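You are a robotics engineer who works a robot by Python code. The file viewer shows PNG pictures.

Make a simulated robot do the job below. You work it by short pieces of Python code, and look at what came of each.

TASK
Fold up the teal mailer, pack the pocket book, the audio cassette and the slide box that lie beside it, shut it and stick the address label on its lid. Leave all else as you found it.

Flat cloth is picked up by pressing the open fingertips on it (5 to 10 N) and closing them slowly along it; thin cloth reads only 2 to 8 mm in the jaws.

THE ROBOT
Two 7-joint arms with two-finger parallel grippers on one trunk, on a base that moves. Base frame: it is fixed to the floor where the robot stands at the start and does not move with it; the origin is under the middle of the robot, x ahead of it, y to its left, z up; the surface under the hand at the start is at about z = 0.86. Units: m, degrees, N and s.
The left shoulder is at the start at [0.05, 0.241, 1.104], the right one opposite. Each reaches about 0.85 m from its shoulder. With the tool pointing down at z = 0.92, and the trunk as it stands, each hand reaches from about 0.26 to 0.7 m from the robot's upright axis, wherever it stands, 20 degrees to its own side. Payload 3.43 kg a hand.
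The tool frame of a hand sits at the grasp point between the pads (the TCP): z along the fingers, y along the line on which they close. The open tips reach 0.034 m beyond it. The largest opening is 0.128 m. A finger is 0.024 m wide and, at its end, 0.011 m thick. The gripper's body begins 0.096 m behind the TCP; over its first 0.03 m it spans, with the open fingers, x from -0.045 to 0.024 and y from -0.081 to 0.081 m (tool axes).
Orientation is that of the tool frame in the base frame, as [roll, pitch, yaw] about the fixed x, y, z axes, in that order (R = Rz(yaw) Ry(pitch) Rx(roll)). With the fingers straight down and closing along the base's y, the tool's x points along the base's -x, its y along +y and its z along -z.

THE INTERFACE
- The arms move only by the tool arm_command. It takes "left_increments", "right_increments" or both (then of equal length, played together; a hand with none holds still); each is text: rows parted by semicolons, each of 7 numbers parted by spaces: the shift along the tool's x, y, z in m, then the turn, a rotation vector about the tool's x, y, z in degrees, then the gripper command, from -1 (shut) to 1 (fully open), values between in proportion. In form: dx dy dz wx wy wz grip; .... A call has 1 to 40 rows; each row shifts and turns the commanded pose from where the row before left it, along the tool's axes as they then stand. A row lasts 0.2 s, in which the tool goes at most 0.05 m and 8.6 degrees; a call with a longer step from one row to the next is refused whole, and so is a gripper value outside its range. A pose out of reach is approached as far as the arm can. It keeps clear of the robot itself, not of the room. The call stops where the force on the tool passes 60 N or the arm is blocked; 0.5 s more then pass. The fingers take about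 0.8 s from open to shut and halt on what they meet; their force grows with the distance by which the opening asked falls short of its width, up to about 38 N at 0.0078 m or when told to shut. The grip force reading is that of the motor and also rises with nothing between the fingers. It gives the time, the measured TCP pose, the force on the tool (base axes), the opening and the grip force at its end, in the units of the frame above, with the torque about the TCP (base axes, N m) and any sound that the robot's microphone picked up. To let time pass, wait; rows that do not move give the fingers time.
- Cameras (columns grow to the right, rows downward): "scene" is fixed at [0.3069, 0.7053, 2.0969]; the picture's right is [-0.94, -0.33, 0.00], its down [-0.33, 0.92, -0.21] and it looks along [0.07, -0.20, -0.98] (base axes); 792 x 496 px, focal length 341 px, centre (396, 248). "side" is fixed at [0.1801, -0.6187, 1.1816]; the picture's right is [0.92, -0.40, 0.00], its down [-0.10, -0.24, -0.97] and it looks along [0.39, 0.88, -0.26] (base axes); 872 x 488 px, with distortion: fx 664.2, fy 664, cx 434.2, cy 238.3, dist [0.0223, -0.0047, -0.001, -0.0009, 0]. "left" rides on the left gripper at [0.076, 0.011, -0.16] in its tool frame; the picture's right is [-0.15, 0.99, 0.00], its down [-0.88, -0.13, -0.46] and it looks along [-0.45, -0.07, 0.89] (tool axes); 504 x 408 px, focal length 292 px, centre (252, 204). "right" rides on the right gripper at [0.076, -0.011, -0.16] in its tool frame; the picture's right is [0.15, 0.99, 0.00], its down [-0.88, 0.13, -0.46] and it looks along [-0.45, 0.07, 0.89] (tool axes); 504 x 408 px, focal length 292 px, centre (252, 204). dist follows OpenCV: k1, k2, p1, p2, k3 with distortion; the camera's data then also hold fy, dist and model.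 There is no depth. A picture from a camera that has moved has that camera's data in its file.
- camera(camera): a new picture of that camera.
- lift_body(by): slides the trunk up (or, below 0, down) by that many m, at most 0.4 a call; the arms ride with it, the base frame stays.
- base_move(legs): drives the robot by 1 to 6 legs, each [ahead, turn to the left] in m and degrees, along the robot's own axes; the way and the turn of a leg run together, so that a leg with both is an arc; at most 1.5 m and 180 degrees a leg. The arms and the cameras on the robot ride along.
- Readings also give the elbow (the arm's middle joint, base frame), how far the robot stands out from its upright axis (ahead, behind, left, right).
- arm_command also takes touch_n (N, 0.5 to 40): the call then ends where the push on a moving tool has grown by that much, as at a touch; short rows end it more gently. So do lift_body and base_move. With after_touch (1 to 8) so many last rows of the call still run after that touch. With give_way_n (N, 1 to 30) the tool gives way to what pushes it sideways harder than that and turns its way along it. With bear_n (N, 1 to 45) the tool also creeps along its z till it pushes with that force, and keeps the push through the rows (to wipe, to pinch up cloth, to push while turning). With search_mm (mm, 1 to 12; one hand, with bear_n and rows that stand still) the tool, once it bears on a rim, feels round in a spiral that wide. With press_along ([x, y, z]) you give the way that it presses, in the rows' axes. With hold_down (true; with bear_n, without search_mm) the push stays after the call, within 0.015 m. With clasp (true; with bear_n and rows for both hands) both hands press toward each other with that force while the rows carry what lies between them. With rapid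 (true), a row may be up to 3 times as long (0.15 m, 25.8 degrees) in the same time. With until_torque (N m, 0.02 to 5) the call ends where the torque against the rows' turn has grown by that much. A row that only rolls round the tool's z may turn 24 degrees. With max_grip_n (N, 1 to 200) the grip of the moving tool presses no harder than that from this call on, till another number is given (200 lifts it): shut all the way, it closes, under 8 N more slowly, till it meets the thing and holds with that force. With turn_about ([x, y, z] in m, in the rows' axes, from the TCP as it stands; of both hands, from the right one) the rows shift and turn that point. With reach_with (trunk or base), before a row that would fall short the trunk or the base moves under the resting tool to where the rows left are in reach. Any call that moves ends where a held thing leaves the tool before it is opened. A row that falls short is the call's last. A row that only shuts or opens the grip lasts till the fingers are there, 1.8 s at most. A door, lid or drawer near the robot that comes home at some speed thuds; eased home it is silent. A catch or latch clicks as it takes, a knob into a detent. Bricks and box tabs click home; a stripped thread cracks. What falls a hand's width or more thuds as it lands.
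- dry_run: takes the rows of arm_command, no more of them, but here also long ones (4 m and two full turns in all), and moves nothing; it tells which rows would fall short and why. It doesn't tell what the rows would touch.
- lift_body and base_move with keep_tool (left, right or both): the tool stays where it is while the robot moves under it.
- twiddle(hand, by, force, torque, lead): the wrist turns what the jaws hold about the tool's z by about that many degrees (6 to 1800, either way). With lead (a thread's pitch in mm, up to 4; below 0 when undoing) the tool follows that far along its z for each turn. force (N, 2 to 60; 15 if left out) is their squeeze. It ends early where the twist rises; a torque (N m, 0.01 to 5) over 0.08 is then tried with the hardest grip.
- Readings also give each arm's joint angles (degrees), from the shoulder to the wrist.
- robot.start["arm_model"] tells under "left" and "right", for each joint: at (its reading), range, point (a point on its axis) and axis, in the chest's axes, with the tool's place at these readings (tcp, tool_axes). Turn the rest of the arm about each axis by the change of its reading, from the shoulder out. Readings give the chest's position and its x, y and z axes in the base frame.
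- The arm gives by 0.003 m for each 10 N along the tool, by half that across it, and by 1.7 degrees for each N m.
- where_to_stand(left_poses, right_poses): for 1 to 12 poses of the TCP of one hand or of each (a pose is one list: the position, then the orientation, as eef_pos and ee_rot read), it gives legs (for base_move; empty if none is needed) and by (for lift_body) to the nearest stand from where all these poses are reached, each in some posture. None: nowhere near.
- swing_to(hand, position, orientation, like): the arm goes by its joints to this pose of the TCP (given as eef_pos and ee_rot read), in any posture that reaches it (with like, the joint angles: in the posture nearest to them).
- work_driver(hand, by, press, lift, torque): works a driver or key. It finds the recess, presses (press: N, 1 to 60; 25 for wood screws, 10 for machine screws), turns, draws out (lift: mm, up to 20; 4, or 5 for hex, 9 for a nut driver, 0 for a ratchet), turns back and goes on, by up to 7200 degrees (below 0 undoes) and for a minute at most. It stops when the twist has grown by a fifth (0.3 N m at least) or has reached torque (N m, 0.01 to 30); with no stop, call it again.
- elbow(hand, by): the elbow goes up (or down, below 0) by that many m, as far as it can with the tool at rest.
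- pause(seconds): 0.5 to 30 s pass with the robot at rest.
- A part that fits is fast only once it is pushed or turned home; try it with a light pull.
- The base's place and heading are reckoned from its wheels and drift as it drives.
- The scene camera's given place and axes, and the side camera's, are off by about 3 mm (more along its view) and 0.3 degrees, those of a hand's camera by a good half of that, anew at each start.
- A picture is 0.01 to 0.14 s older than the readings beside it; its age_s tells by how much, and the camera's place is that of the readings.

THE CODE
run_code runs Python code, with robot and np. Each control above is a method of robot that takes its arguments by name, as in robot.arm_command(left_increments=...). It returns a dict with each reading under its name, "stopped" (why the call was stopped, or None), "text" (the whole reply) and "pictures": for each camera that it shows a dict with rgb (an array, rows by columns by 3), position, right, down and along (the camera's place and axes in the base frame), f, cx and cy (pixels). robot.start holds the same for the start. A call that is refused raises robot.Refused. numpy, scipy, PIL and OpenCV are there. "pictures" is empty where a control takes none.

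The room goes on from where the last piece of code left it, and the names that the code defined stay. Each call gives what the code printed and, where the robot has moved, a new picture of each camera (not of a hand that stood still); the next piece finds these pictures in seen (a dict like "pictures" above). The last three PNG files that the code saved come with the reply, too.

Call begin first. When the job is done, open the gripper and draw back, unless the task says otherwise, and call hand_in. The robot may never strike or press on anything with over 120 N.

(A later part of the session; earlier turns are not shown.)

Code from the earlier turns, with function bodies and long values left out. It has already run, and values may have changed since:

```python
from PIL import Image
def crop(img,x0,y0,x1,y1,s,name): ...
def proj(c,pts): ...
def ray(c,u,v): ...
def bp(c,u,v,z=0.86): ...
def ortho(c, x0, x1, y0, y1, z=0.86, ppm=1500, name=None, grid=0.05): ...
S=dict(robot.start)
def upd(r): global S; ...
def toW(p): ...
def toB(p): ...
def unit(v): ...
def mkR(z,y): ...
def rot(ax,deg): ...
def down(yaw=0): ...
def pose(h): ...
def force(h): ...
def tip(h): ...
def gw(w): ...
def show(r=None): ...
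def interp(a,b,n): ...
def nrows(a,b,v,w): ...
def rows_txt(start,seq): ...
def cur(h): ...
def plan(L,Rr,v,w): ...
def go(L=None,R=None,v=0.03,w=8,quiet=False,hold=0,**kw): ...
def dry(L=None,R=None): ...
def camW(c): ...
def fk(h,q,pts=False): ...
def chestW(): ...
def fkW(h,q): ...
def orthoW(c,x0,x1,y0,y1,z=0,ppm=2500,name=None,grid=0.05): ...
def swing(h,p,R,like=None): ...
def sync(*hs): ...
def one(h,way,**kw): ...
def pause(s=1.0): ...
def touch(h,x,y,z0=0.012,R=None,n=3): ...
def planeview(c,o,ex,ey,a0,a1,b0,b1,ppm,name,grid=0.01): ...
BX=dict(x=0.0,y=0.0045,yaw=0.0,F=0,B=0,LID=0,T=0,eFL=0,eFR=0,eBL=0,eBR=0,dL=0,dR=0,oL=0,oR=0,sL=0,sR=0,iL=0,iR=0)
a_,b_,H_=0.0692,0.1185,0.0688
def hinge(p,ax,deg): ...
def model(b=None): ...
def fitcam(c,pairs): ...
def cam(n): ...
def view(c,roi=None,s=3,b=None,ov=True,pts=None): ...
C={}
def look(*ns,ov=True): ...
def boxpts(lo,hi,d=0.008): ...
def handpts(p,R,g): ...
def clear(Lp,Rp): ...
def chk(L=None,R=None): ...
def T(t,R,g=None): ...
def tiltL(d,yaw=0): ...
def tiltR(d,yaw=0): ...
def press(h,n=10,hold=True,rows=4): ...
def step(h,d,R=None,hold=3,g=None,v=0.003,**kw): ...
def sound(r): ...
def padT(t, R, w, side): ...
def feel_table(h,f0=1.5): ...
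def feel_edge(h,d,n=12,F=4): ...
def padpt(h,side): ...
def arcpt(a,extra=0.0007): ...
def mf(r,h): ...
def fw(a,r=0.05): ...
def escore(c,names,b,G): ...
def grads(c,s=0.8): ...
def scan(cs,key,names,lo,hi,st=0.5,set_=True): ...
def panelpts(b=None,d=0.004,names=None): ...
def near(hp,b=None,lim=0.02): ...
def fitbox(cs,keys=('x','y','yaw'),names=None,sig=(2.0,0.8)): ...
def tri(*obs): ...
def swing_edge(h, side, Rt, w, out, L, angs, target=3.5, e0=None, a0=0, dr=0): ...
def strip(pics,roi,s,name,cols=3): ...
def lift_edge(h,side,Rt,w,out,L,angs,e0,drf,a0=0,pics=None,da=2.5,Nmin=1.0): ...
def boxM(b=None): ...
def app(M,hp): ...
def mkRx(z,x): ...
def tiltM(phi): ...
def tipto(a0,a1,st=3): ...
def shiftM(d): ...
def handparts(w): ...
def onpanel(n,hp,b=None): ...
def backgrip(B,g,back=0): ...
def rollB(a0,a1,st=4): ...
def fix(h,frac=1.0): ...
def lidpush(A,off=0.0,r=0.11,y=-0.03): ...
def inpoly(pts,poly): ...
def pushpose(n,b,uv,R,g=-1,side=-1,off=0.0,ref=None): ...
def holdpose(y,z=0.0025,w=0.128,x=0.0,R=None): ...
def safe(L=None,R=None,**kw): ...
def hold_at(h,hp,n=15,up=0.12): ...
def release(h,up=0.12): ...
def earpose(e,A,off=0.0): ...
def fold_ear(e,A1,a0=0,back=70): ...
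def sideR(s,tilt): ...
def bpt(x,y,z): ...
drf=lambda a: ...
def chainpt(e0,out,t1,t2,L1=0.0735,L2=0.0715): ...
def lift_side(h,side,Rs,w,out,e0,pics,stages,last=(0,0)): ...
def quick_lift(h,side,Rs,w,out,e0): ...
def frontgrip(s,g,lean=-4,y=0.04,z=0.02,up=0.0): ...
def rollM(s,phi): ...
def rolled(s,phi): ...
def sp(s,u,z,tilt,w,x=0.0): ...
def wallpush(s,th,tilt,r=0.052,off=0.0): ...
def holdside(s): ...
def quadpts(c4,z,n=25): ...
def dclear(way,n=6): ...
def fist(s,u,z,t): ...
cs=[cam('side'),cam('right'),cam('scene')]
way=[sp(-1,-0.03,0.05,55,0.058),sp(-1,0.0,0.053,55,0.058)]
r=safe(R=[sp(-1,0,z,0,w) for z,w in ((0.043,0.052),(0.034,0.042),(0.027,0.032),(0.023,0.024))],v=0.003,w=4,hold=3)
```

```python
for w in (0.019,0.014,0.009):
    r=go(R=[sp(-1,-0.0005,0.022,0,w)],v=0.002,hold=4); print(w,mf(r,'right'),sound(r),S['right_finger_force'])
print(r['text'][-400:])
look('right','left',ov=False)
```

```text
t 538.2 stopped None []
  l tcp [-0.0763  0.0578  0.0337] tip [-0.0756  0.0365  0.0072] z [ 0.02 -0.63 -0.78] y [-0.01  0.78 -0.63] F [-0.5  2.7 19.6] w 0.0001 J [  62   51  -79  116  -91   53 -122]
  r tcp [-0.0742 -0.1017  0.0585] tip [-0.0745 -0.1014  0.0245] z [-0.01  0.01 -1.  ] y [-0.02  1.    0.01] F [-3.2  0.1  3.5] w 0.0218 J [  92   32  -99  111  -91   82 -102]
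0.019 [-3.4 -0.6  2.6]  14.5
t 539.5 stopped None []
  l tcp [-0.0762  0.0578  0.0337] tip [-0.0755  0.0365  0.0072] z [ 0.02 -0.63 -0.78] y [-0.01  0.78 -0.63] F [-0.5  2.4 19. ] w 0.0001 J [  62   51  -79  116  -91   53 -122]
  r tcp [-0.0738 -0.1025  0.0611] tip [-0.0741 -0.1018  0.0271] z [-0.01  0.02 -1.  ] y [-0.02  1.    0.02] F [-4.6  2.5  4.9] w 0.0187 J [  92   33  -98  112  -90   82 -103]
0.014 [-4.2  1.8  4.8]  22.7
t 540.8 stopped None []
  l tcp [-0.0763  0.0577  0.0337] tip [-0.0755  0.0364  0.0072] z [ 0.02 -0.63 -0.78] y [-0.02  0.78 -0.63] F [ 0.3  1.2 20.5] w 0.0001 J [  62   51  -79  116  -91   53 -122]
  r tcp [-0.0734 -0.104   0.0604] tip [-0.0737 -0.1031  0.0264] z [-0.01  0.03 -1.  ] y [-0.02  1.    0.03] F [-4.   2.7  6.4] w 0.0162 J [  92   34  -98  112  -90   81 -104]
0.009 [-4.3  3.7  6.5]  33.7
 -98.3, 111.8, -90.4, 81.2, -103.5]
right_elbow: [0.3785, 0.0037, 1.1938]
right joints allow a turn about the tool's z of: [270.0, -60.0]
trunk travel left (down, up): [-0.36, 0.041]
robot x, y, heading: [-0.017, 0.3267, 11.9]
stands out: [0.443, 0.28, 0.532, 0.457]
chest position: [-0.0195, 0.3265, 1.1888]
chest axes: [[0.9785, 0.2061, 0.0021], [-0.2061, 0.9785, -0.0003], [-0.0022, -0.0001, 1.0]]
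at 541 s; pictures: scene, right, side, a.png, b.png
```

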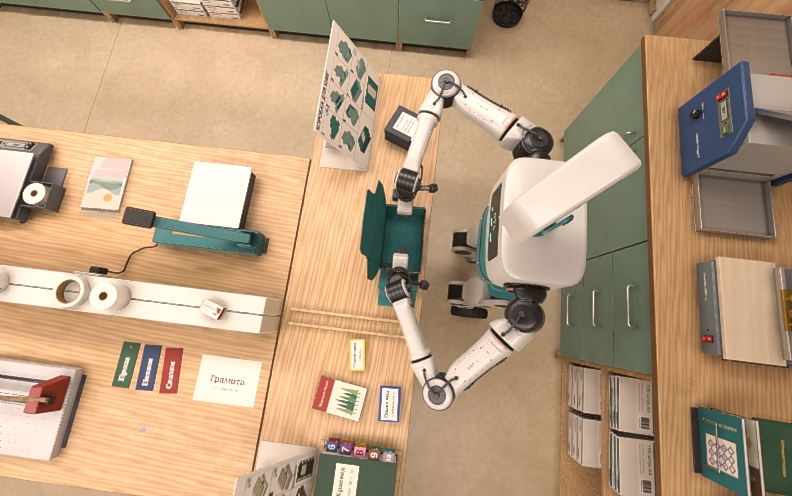

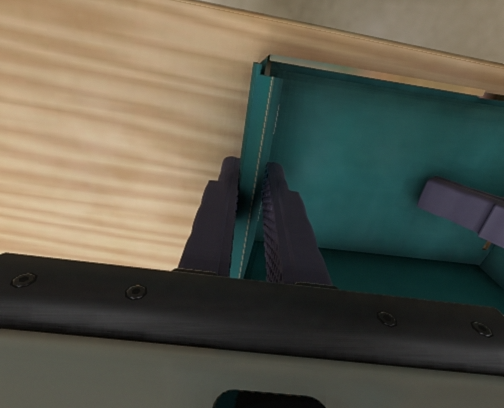

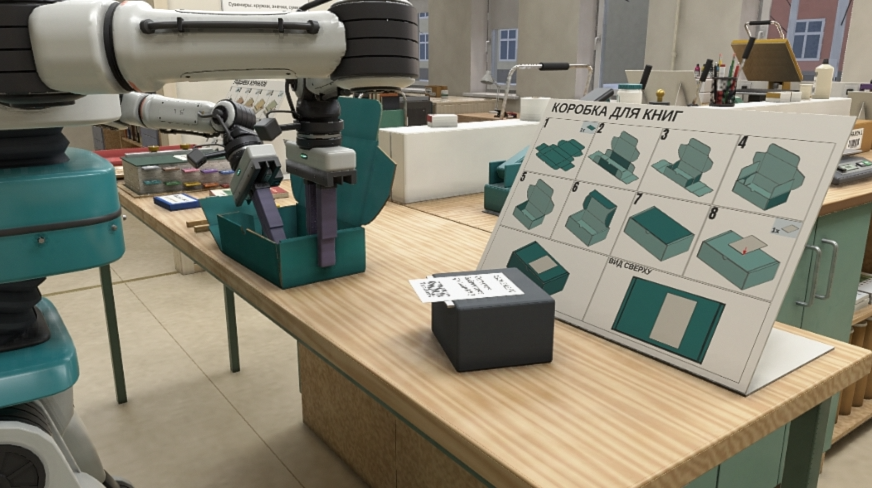

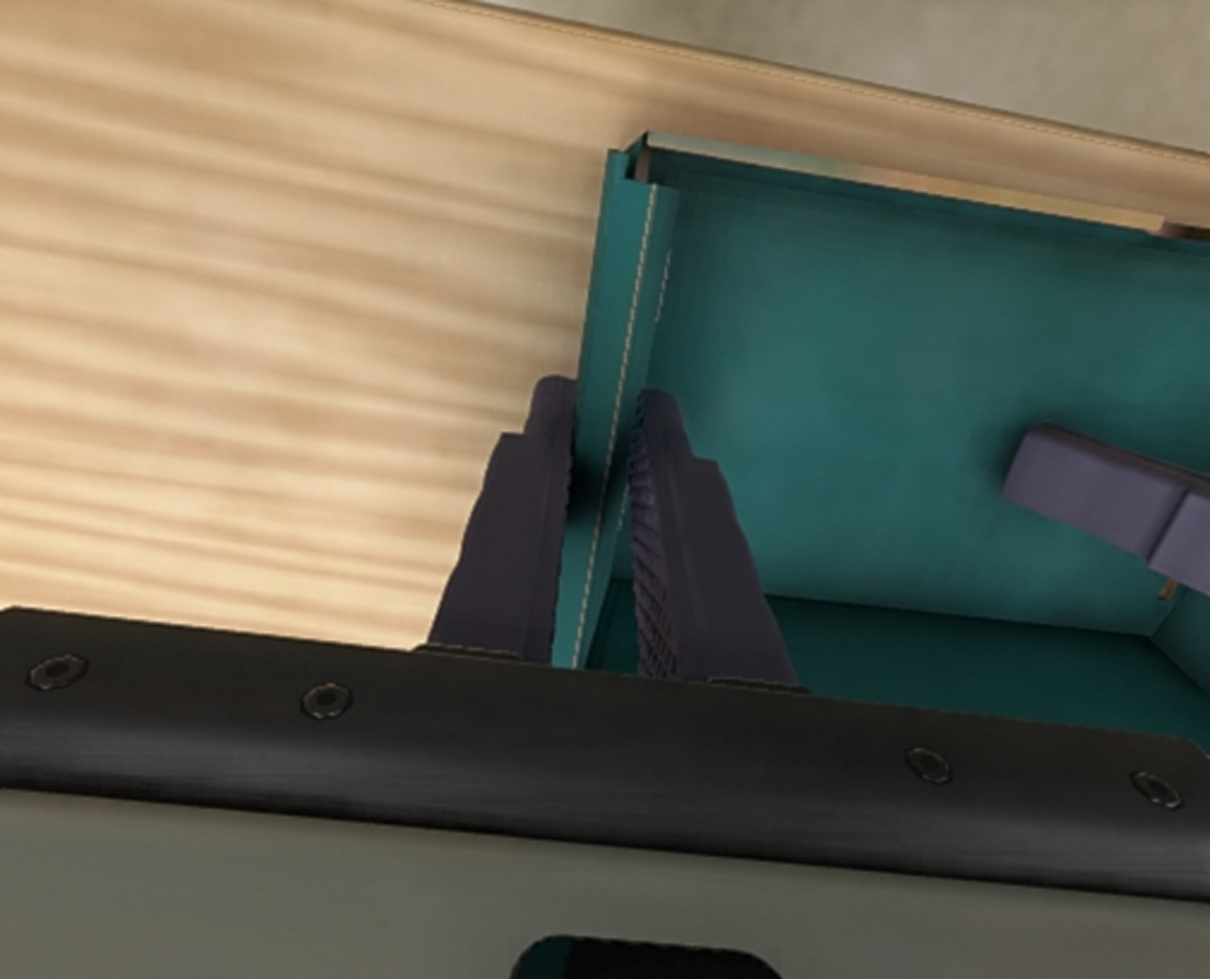

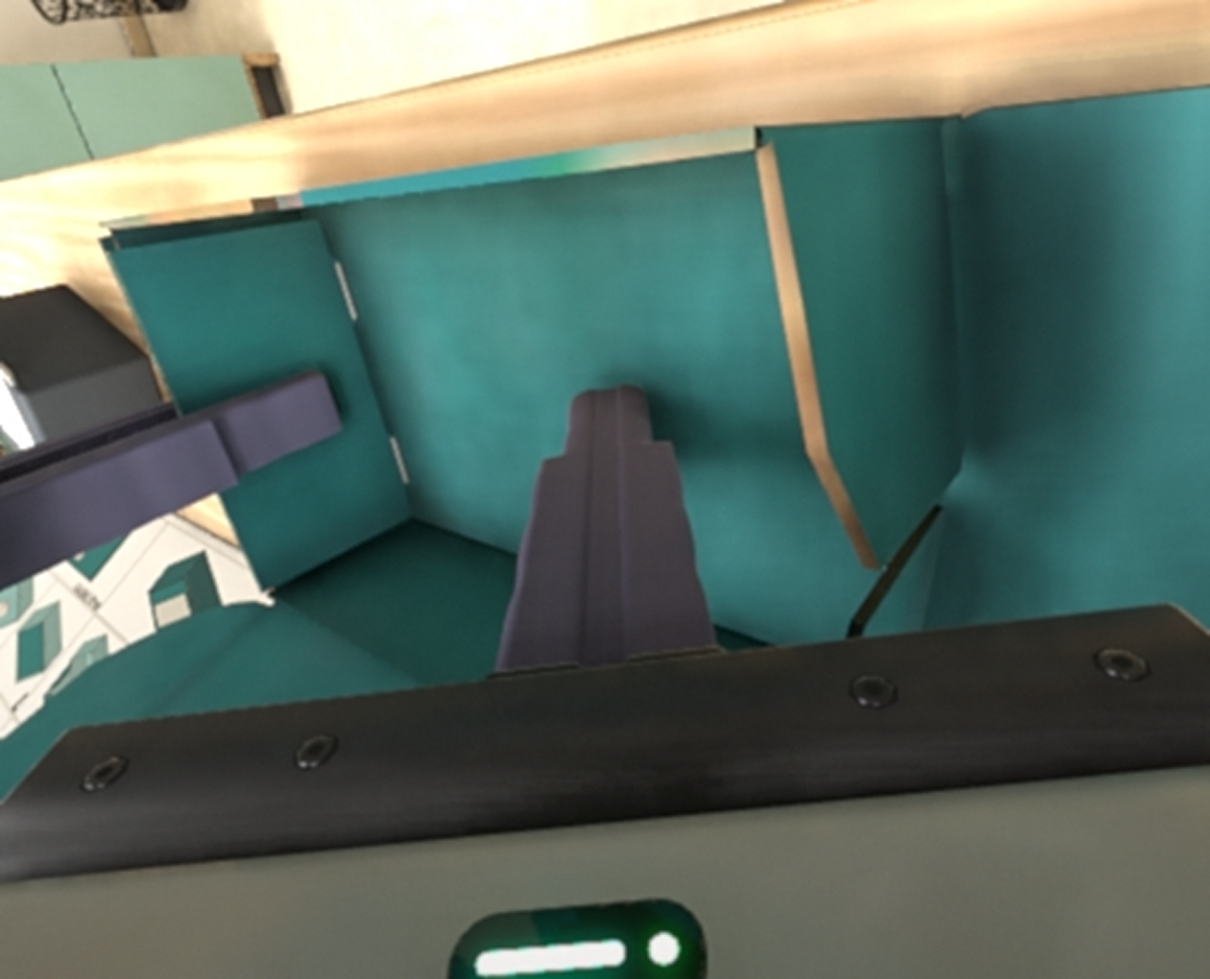

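```python
def spc(s,uc,z,tilt,w):  # jaw middle at uc
    R=tiltL(tilt) if s>0 else tiltR(tilt)
    return app(boxM(),T([0,s*(b_+0.00115-uc),z],R,gw(w)))
r=go(R=[sp(-1,-0.001,0.024,0,0.024)],v=0.003,hold=4); print(mf(r,'right'),sound(r),S['right_finger_force'])
Image.fromarray(view(cam('left'),None,2.4,ov=False)).save('c.png')
r=go(R=[sp(-1,-0.001,0.018,0,0.026),sp(-1,-0.001,0.010,0,0.026)],v=0.003,hold=2); print(mf(r,'right'),sound(r),S['right_finger_force'])
for uc,w,t in ((0.009,0.016,0),(0.007,0.010,1.5),(0.005,0.005,3)):
    r=go(R=[spc(-1,uc,0.0105,t,w)],v=0.002,hold=4); print(w,mf(r,'right'),sound(r),S['right_finger_force'])
look('right','left',ov=False)
```

```text
t 542.3 stopped None []
  l tcp [-0.0754  0.0577  0.0346] tip [-0.0747  0.0365  0.0081] z [ 0.02 -0.63 -0.78] y [-0.01  0.78 -0.63] F [-0.9  2.3 20.1] w 0.0001 J [  62   51  -79  116  -91   53 -122]
  r tcp [-0.072  -0.1001  0.0597] tip [-0.0721 -0.1001  0.0257] z [-0.  0. -1.] y [-0.02  1.    0.  ] F [ 0.4 -0.9 -0.4] w 0.0244 J [  92   32  -99  111  -91   82 -102]
[-0.2 -0.8 -0.2]  0.2
t 544.5 stopped None []
  l tcp [-0.0754  0.0577  0.0346] tip [-0.0747  0.0365  0.0081] z [ 0.02 -0.63 -0.78] y [-0.02  0.78 -0.63] F [-0.6  2.1 19.9] w 0.0001 J [  62   51  -79  116  -91   53 -122]
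  r tcp [-0.0725 -0.0995  0.0452] tip [-0.0726 -0.0994  0.0112] z [-0.  0. -1.] y [-0.02  1.    0.  ] F [-0.7 -0.6  1.8] w 0.0259 J [  91   31 -100  111  -92   81 -102]
[ 0.5 -1.   1.1]  0.6
t 545.8 stopped None []
  l tcp [-0.0754  0.0577  0.0345] tip [-0.0747  0.0365  0.008 ] z [ 0.02 -0.63 -0.78] y [-0.02  0.78 -0.63] F [-1.6  2.1 20.6] w 0.0001 J [  62   51  -79  116  -91   53 -122]
  r tcp [-0.0725 -0.103   0.0465] tip [-0.0725 -0.1027  0.0125] z [-0.    0.01 -1.  ] y [-0.02  1.    0.01] F [ 1.1 -1.4  0.5] w 0.0182 J [  91   32 -100  111  -93   81 -102]
0.016 [ 1.8 -1.4  1.1]  8.7
t 548.0 stopped stopped in row 6 (right hand): the held thing left the tool; the commanded pose is now the measured one []
  l tcp [-0.0754  0.0576  0.0346] tip [-0.0746  0.0363  0.0081] z [ 0.02 -0.63 -0.78] y [-0.02  0.78 -0.63] F [-0.1  2.8 19.1] w 0.0001 J [  62   51  -79  116  -91   54 -122]
  r tcp [-0.0723 -0.1088  0.044 ] tip [-0.0725 -0.1083  0.01  ] z [-0.01  0.02 -1.  ] y [-0.02  1.    0.02] F [ 0.2 -4.7 -0.4] w 0.0103 J [  90   33  -99  112  -92   80 -103]
0.01 [ 0.4 -2.5  2. ]  1.9
t 549.1 stopped None []
  l tcp [-0.0753  0.0577  0.0345] tip [-0.0746  0.0364  0.008 ] z [ 0.02 -0.63 -0.78] y [-0.02  0.78 -0.63] F [-0.8  2.9 20.5] w 0.0001 J [  62   51  -79  116  -91   53 -122]
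  r tcp [-0.0725 -0.1092  0.0441] tip [-0.0726 -0.1082  0.0101] z [-0.    0.03 -1.  ] y [-0.02  1.    0.03] F [ 1.1 -4.  -0.5] w 0.0098 J [  90   34  -99  112  -93   80 -103]
0.005 [ 1.6 -3.8  0.3]  20.4
at 549 s; pictures: scene, right, side, c.png, a.png, b.png
```

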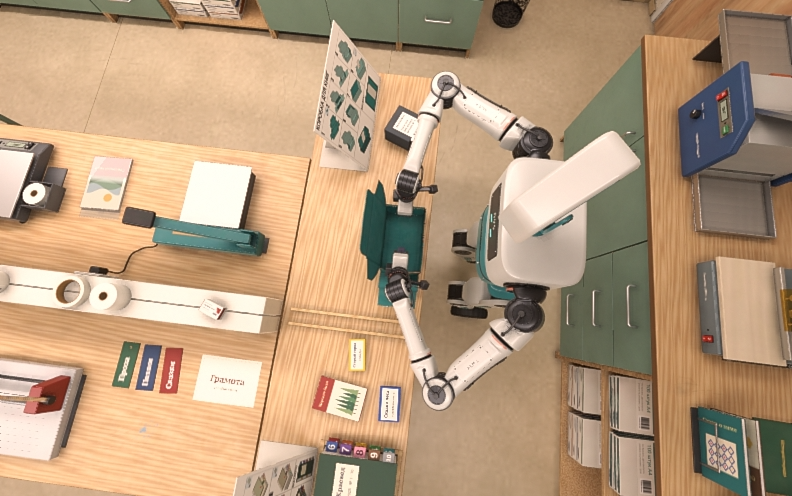

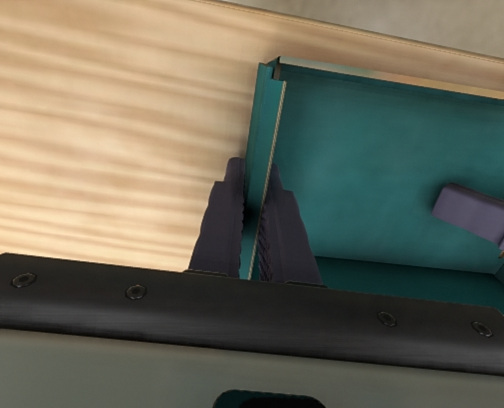

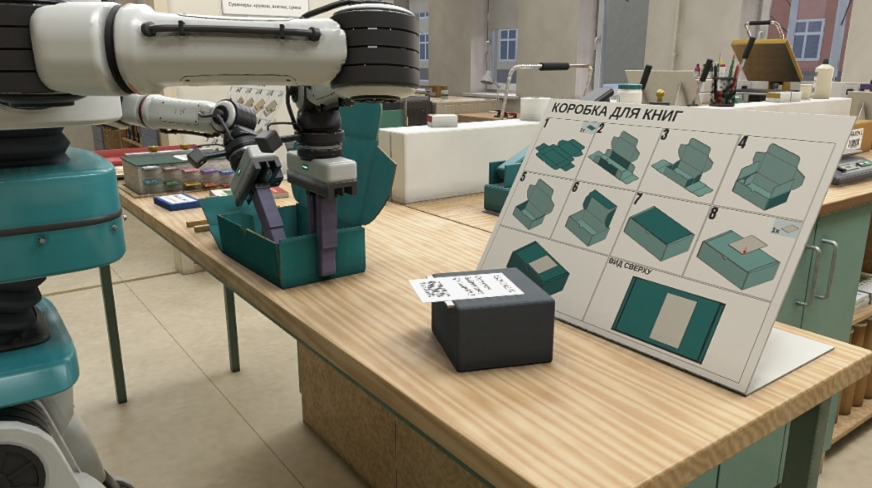

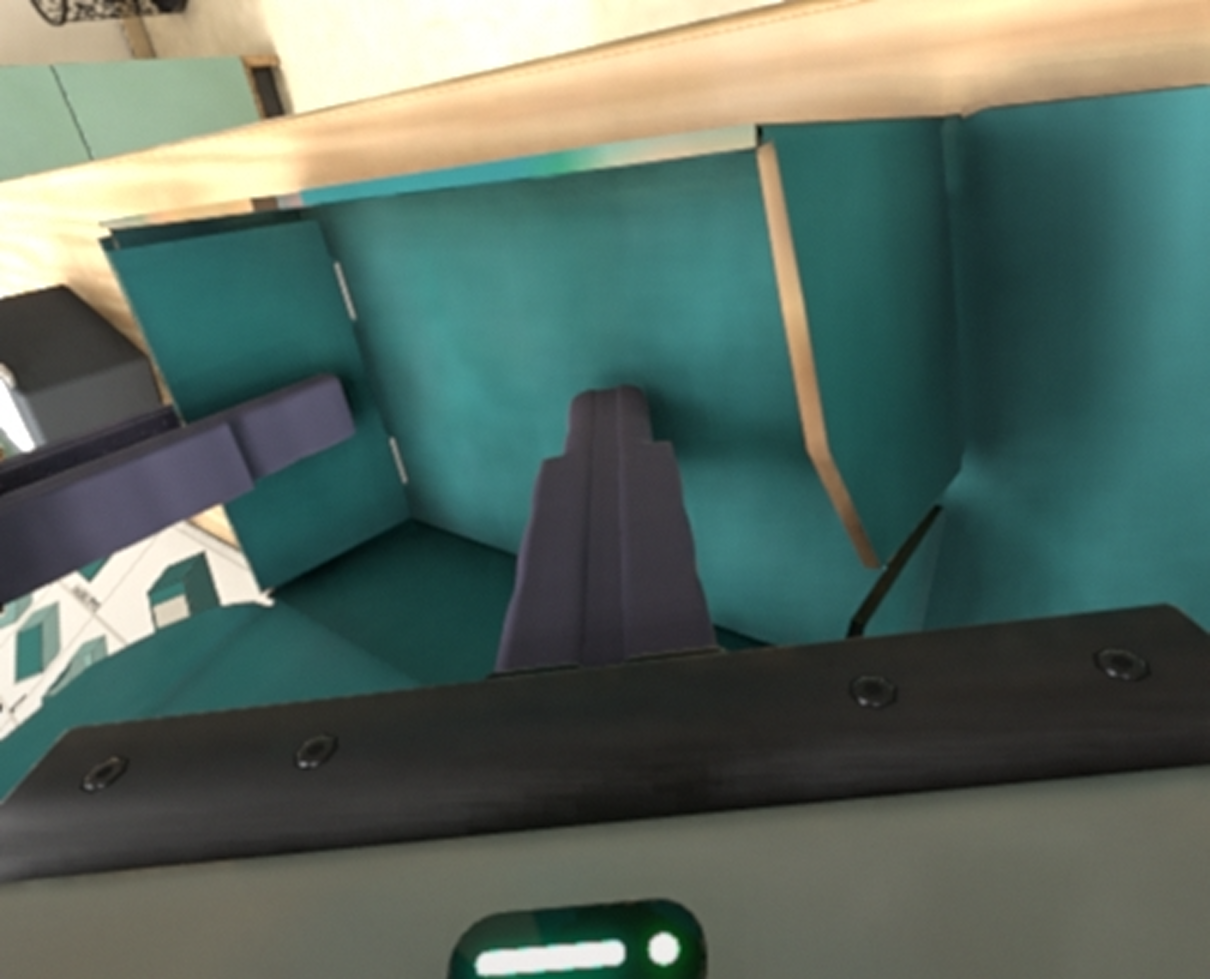

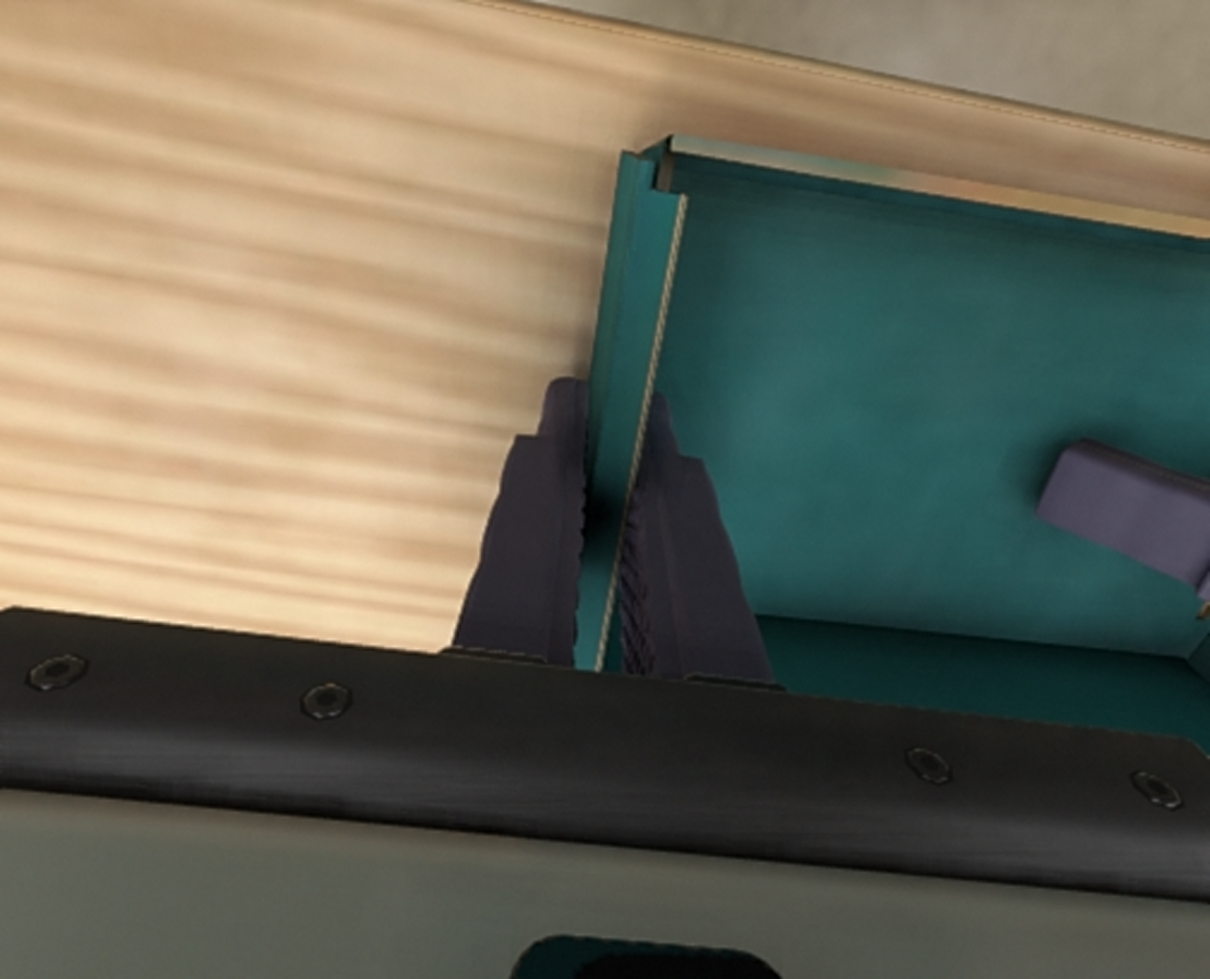

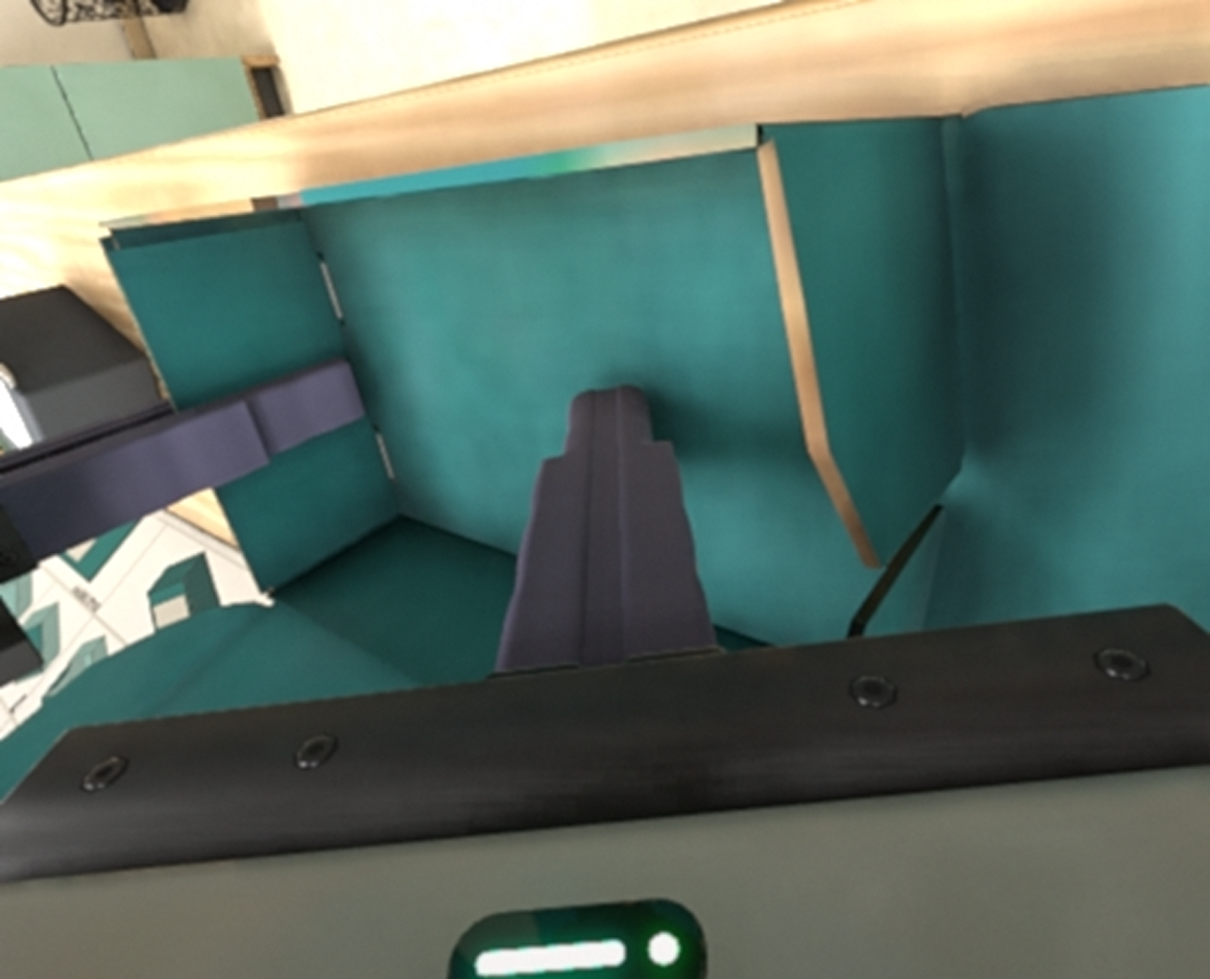

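```python
r=go(R=[spc(-1,0.004,0.0105,0,0.0)],v=0.002,hold=5); print(mf(r,'right'),sound(r),S['right_finger_force']); print([k for k in r.keys()])
print(r['text'][:200]); 
r=go(R=[spc(-1,0.004,0.0105,0,0.03)],v=0.002,hold=5); print(mf(r,'right'),sound(r),S['right_finger_force'])
r=go(R=[spc(-1,0.004,0.10,0,0.03)],v=0.02,hold=1)
look('right','left','side',ov=False)
```

```text
t 550.4 stopped None []
  l tcp [-0.0754  0.0576  0.0346] tip [-0.0746  0.0363  0.0081] z [ 0.02 -0.63 -0.78] y [-0.02  0.78 -0.63] F [-0.7  2.8 19.9] w 0.0001 J [  62   51  -79  116  -91   54 -122]
  r tcp [-0.0725 -0.109   0.0439] tip [-0.0726 -0.109   0.0099] z [-0. -0. -1.] y [-0.02  1.    0.  ] F [-1.9 -8.1  1.3] w 0.0084 J [  90   33 -100  112  -93   81 -102]
[-1.4 -7.2  0.5]  38.2
['stopped', 'text', 'time', 'left_eef_pos', 'left_ee_rot', 'left_force', 'left_mean force', 'left_still pressing with', 'left_torque', 'left_gripper_width', 'left_finger_force', 'left_joint angles', 'left_elbow', 'right_eef_pos', 'right_ee_rot', 'right_force', 'right_mean force', 'right_torque', 'right_gripper_width', 'right_finger_force', 'right_joint angles', 'right_elbow', "right joints allow a turn about the tool's z of", 'trunk travel left (down, up)', 'robot x, y, heading', 'stands out', 'chest position', 'chest axes', 'pictures']
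time: 550.4
left_eef_pos: [0.3553, 0.4657, 0.8946]
left_ee_rot: [-141.2, 0.3, -166.4]
left_force: [-1.3, 2.6, 19.9]
left_mean force: [-1.36, 2.45, 19.96]
left_still pressing with: 20
left_torque: [-0.
t 552.4 stopped None []
  l tcp [-0.0753  0.0577  0.0346] tip [-0.0746  0.0364  0.0081] z [ 0.02 -0.63 -0.78] y [-0.02  0.78 -0.63] F [-1.   2.  19.9] w 0.0001 J [  62   51  -79  116  -91   53 -122]
  r tcp [-0.0721 -0.1089  0.0441] tip [-0.0721 -0.1089  0.0101] z [-0.  0. -1.] y [-0.02  1.    0.  ] F [0.2 0.1 0.3] w 0.0304 J [  90   33 -100  112  -93   81 -102]
[ 0.1 -0.4  0.2]  0.1
t 554.2 stopped None []
  l tcp [-0.0754  0.0576  0.0346] tip [-0.0747  0.0363  0.0081] z [ 0.02 -0.63 -0.78] y [-0.02  0.78 -0.63] F [-0.3  2.2 19.6] w 0.0001 J [  62   51  -79  116  -91   53 -122]
  r tcp [-0.075  -0.1047  0.1344] tip [-0.075  -0.1044  0.1004] z [ 0.    0.01 -1.  ] y [-0.02  1.    0.01] F [-0.2 -0.2  0.1] w 0.0304 J [  98   33  -92  112  -82   89 -103]
at 554 s; pictures: scene, right, side, a.png, b.png, c.png
```

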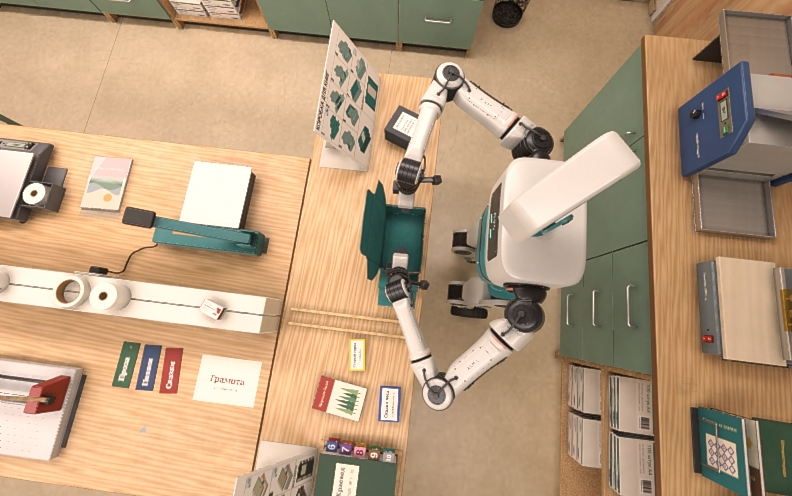

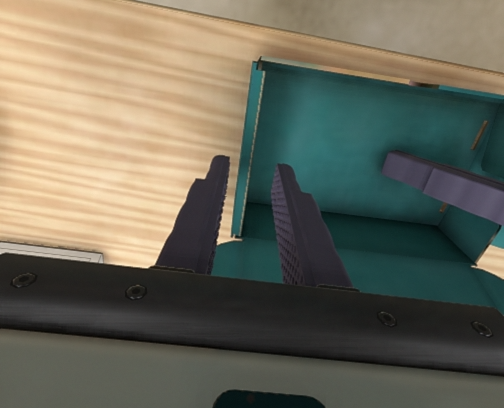

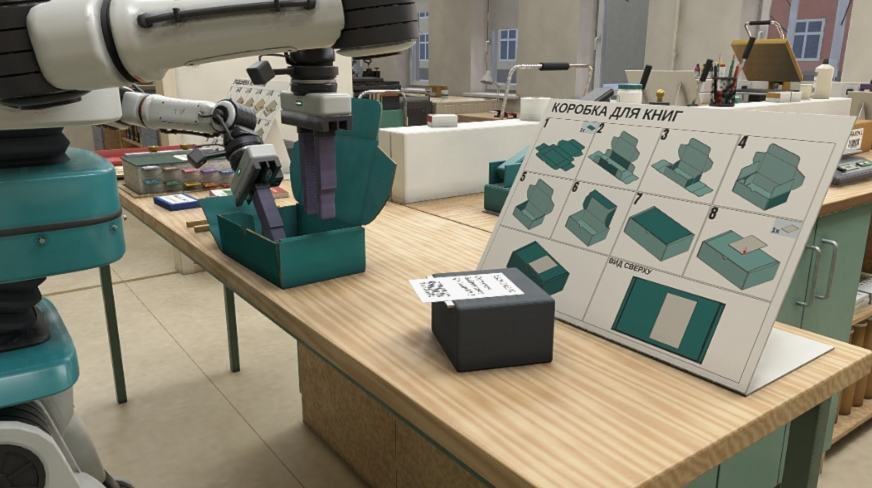

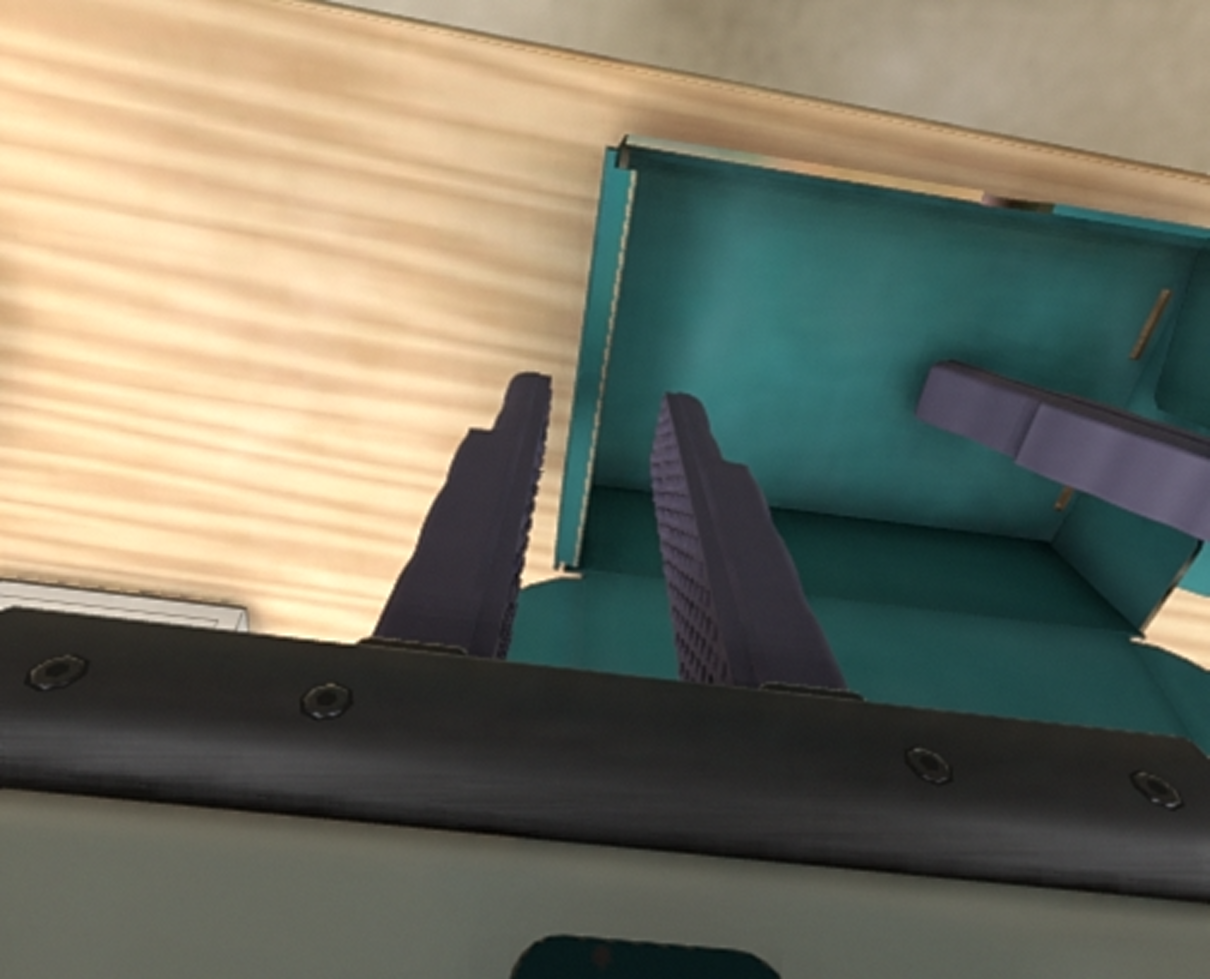

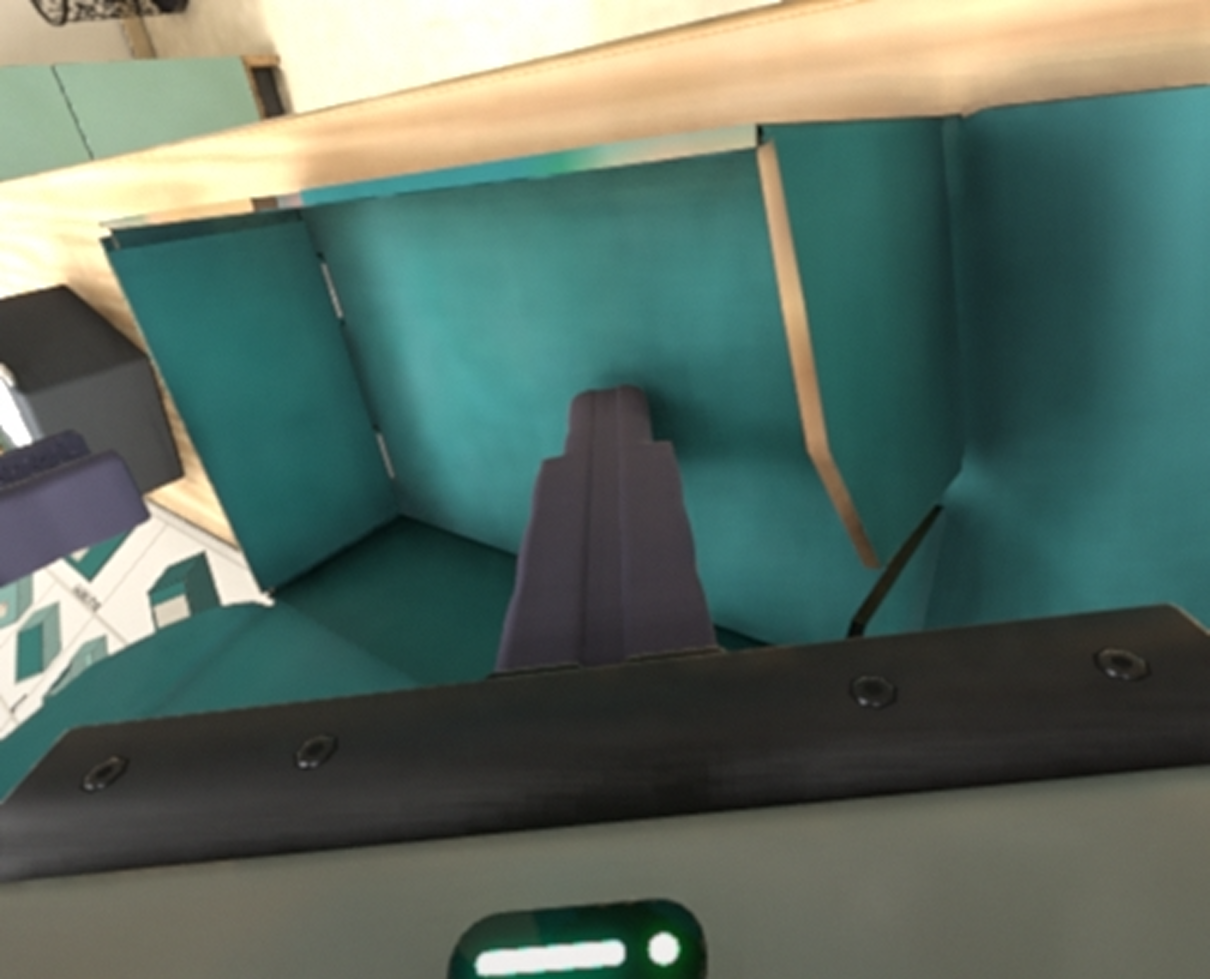

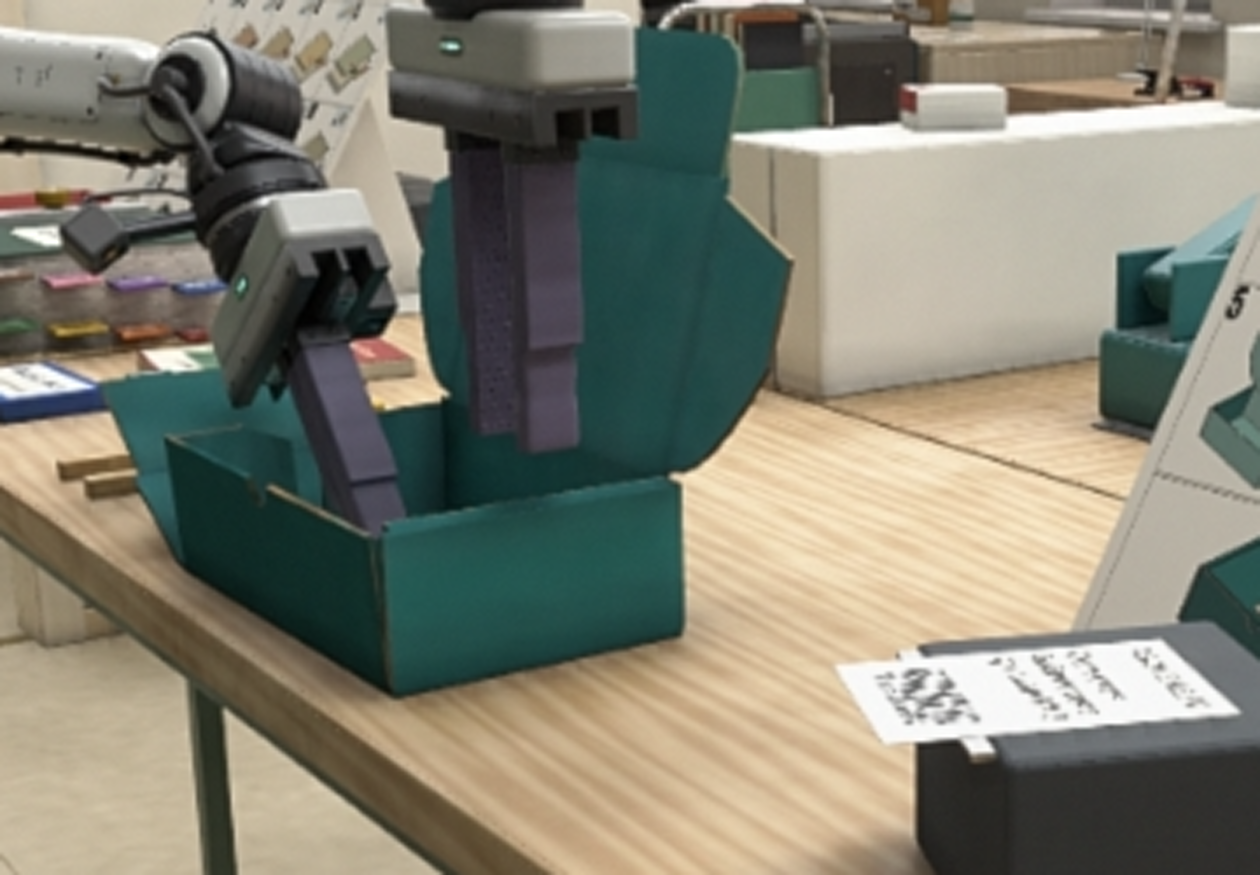

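```python
release('left',0.12)
safe(L=[T([-0.11,0.25,0.2],tiltL(20),-1)],quiet=True)
R_=tiltR(-20,-90)
hp=app(boxM(),T([-0.025,-0.085,0.05],R_,gw(0.03)))
BX.update(oR=90,sR=90,iR=90,eFR=90,eBR=90,F=87.5)
print(near(hp))
safe(R=[(hp[0]+[0,0,0.07],hp[1],hp[2]),hp],hold=2)
c=cam('right'); C['right']=c
Image.fromarray(view(c,None,2.4,ov=False)).save('a.png')
pts=[bpt([x,-0.111,0.002]) if False else (boxM()@[x,-0.111,0.002,1])[:3] for x in(-0.036,0.036)]
uv=proj(c,np.array(pts)); print(uv)
x0,y0=(uv.min(0)-[35,25]).astype(int); x1,y1=(uv.max(0)+[35,25]).astype(int)
Image.fromarray(view(c,(max(x0,0),max(y0,0),x1,y1),7,ov=False)).save('b.png')
```

```text
['f-eFR 20', 'f-iR 16']
t 562.5 stopped None []
  l tcp [-0.1115  0.2612  0.2349] tip [-0.1117  0.2495  0.203 ] z [-0.   -0.34 -0.94] y [-0.    0.94 -0.34] F [-0.3 -0.5 -0.9] w 0.0001 J [  85   73  -59  118  -64   98 -128]
  r tcp [-0.0991 -0.0638  0.0841] tip [-0.0988 -0.0752  0.0521] z [ 0.01 -0.34 -0.94] y [1.   0.03 0.  ] F [ 0.2 -0.2 -0.7] w 0.0304 J [ 100   10 -105  103  -83   95    0]
[[238.6742432  160.69961347]
 [317.24452932 171.71365214]]
at 562 s; pictures: scene, right, left, side, a.png, b.png
```

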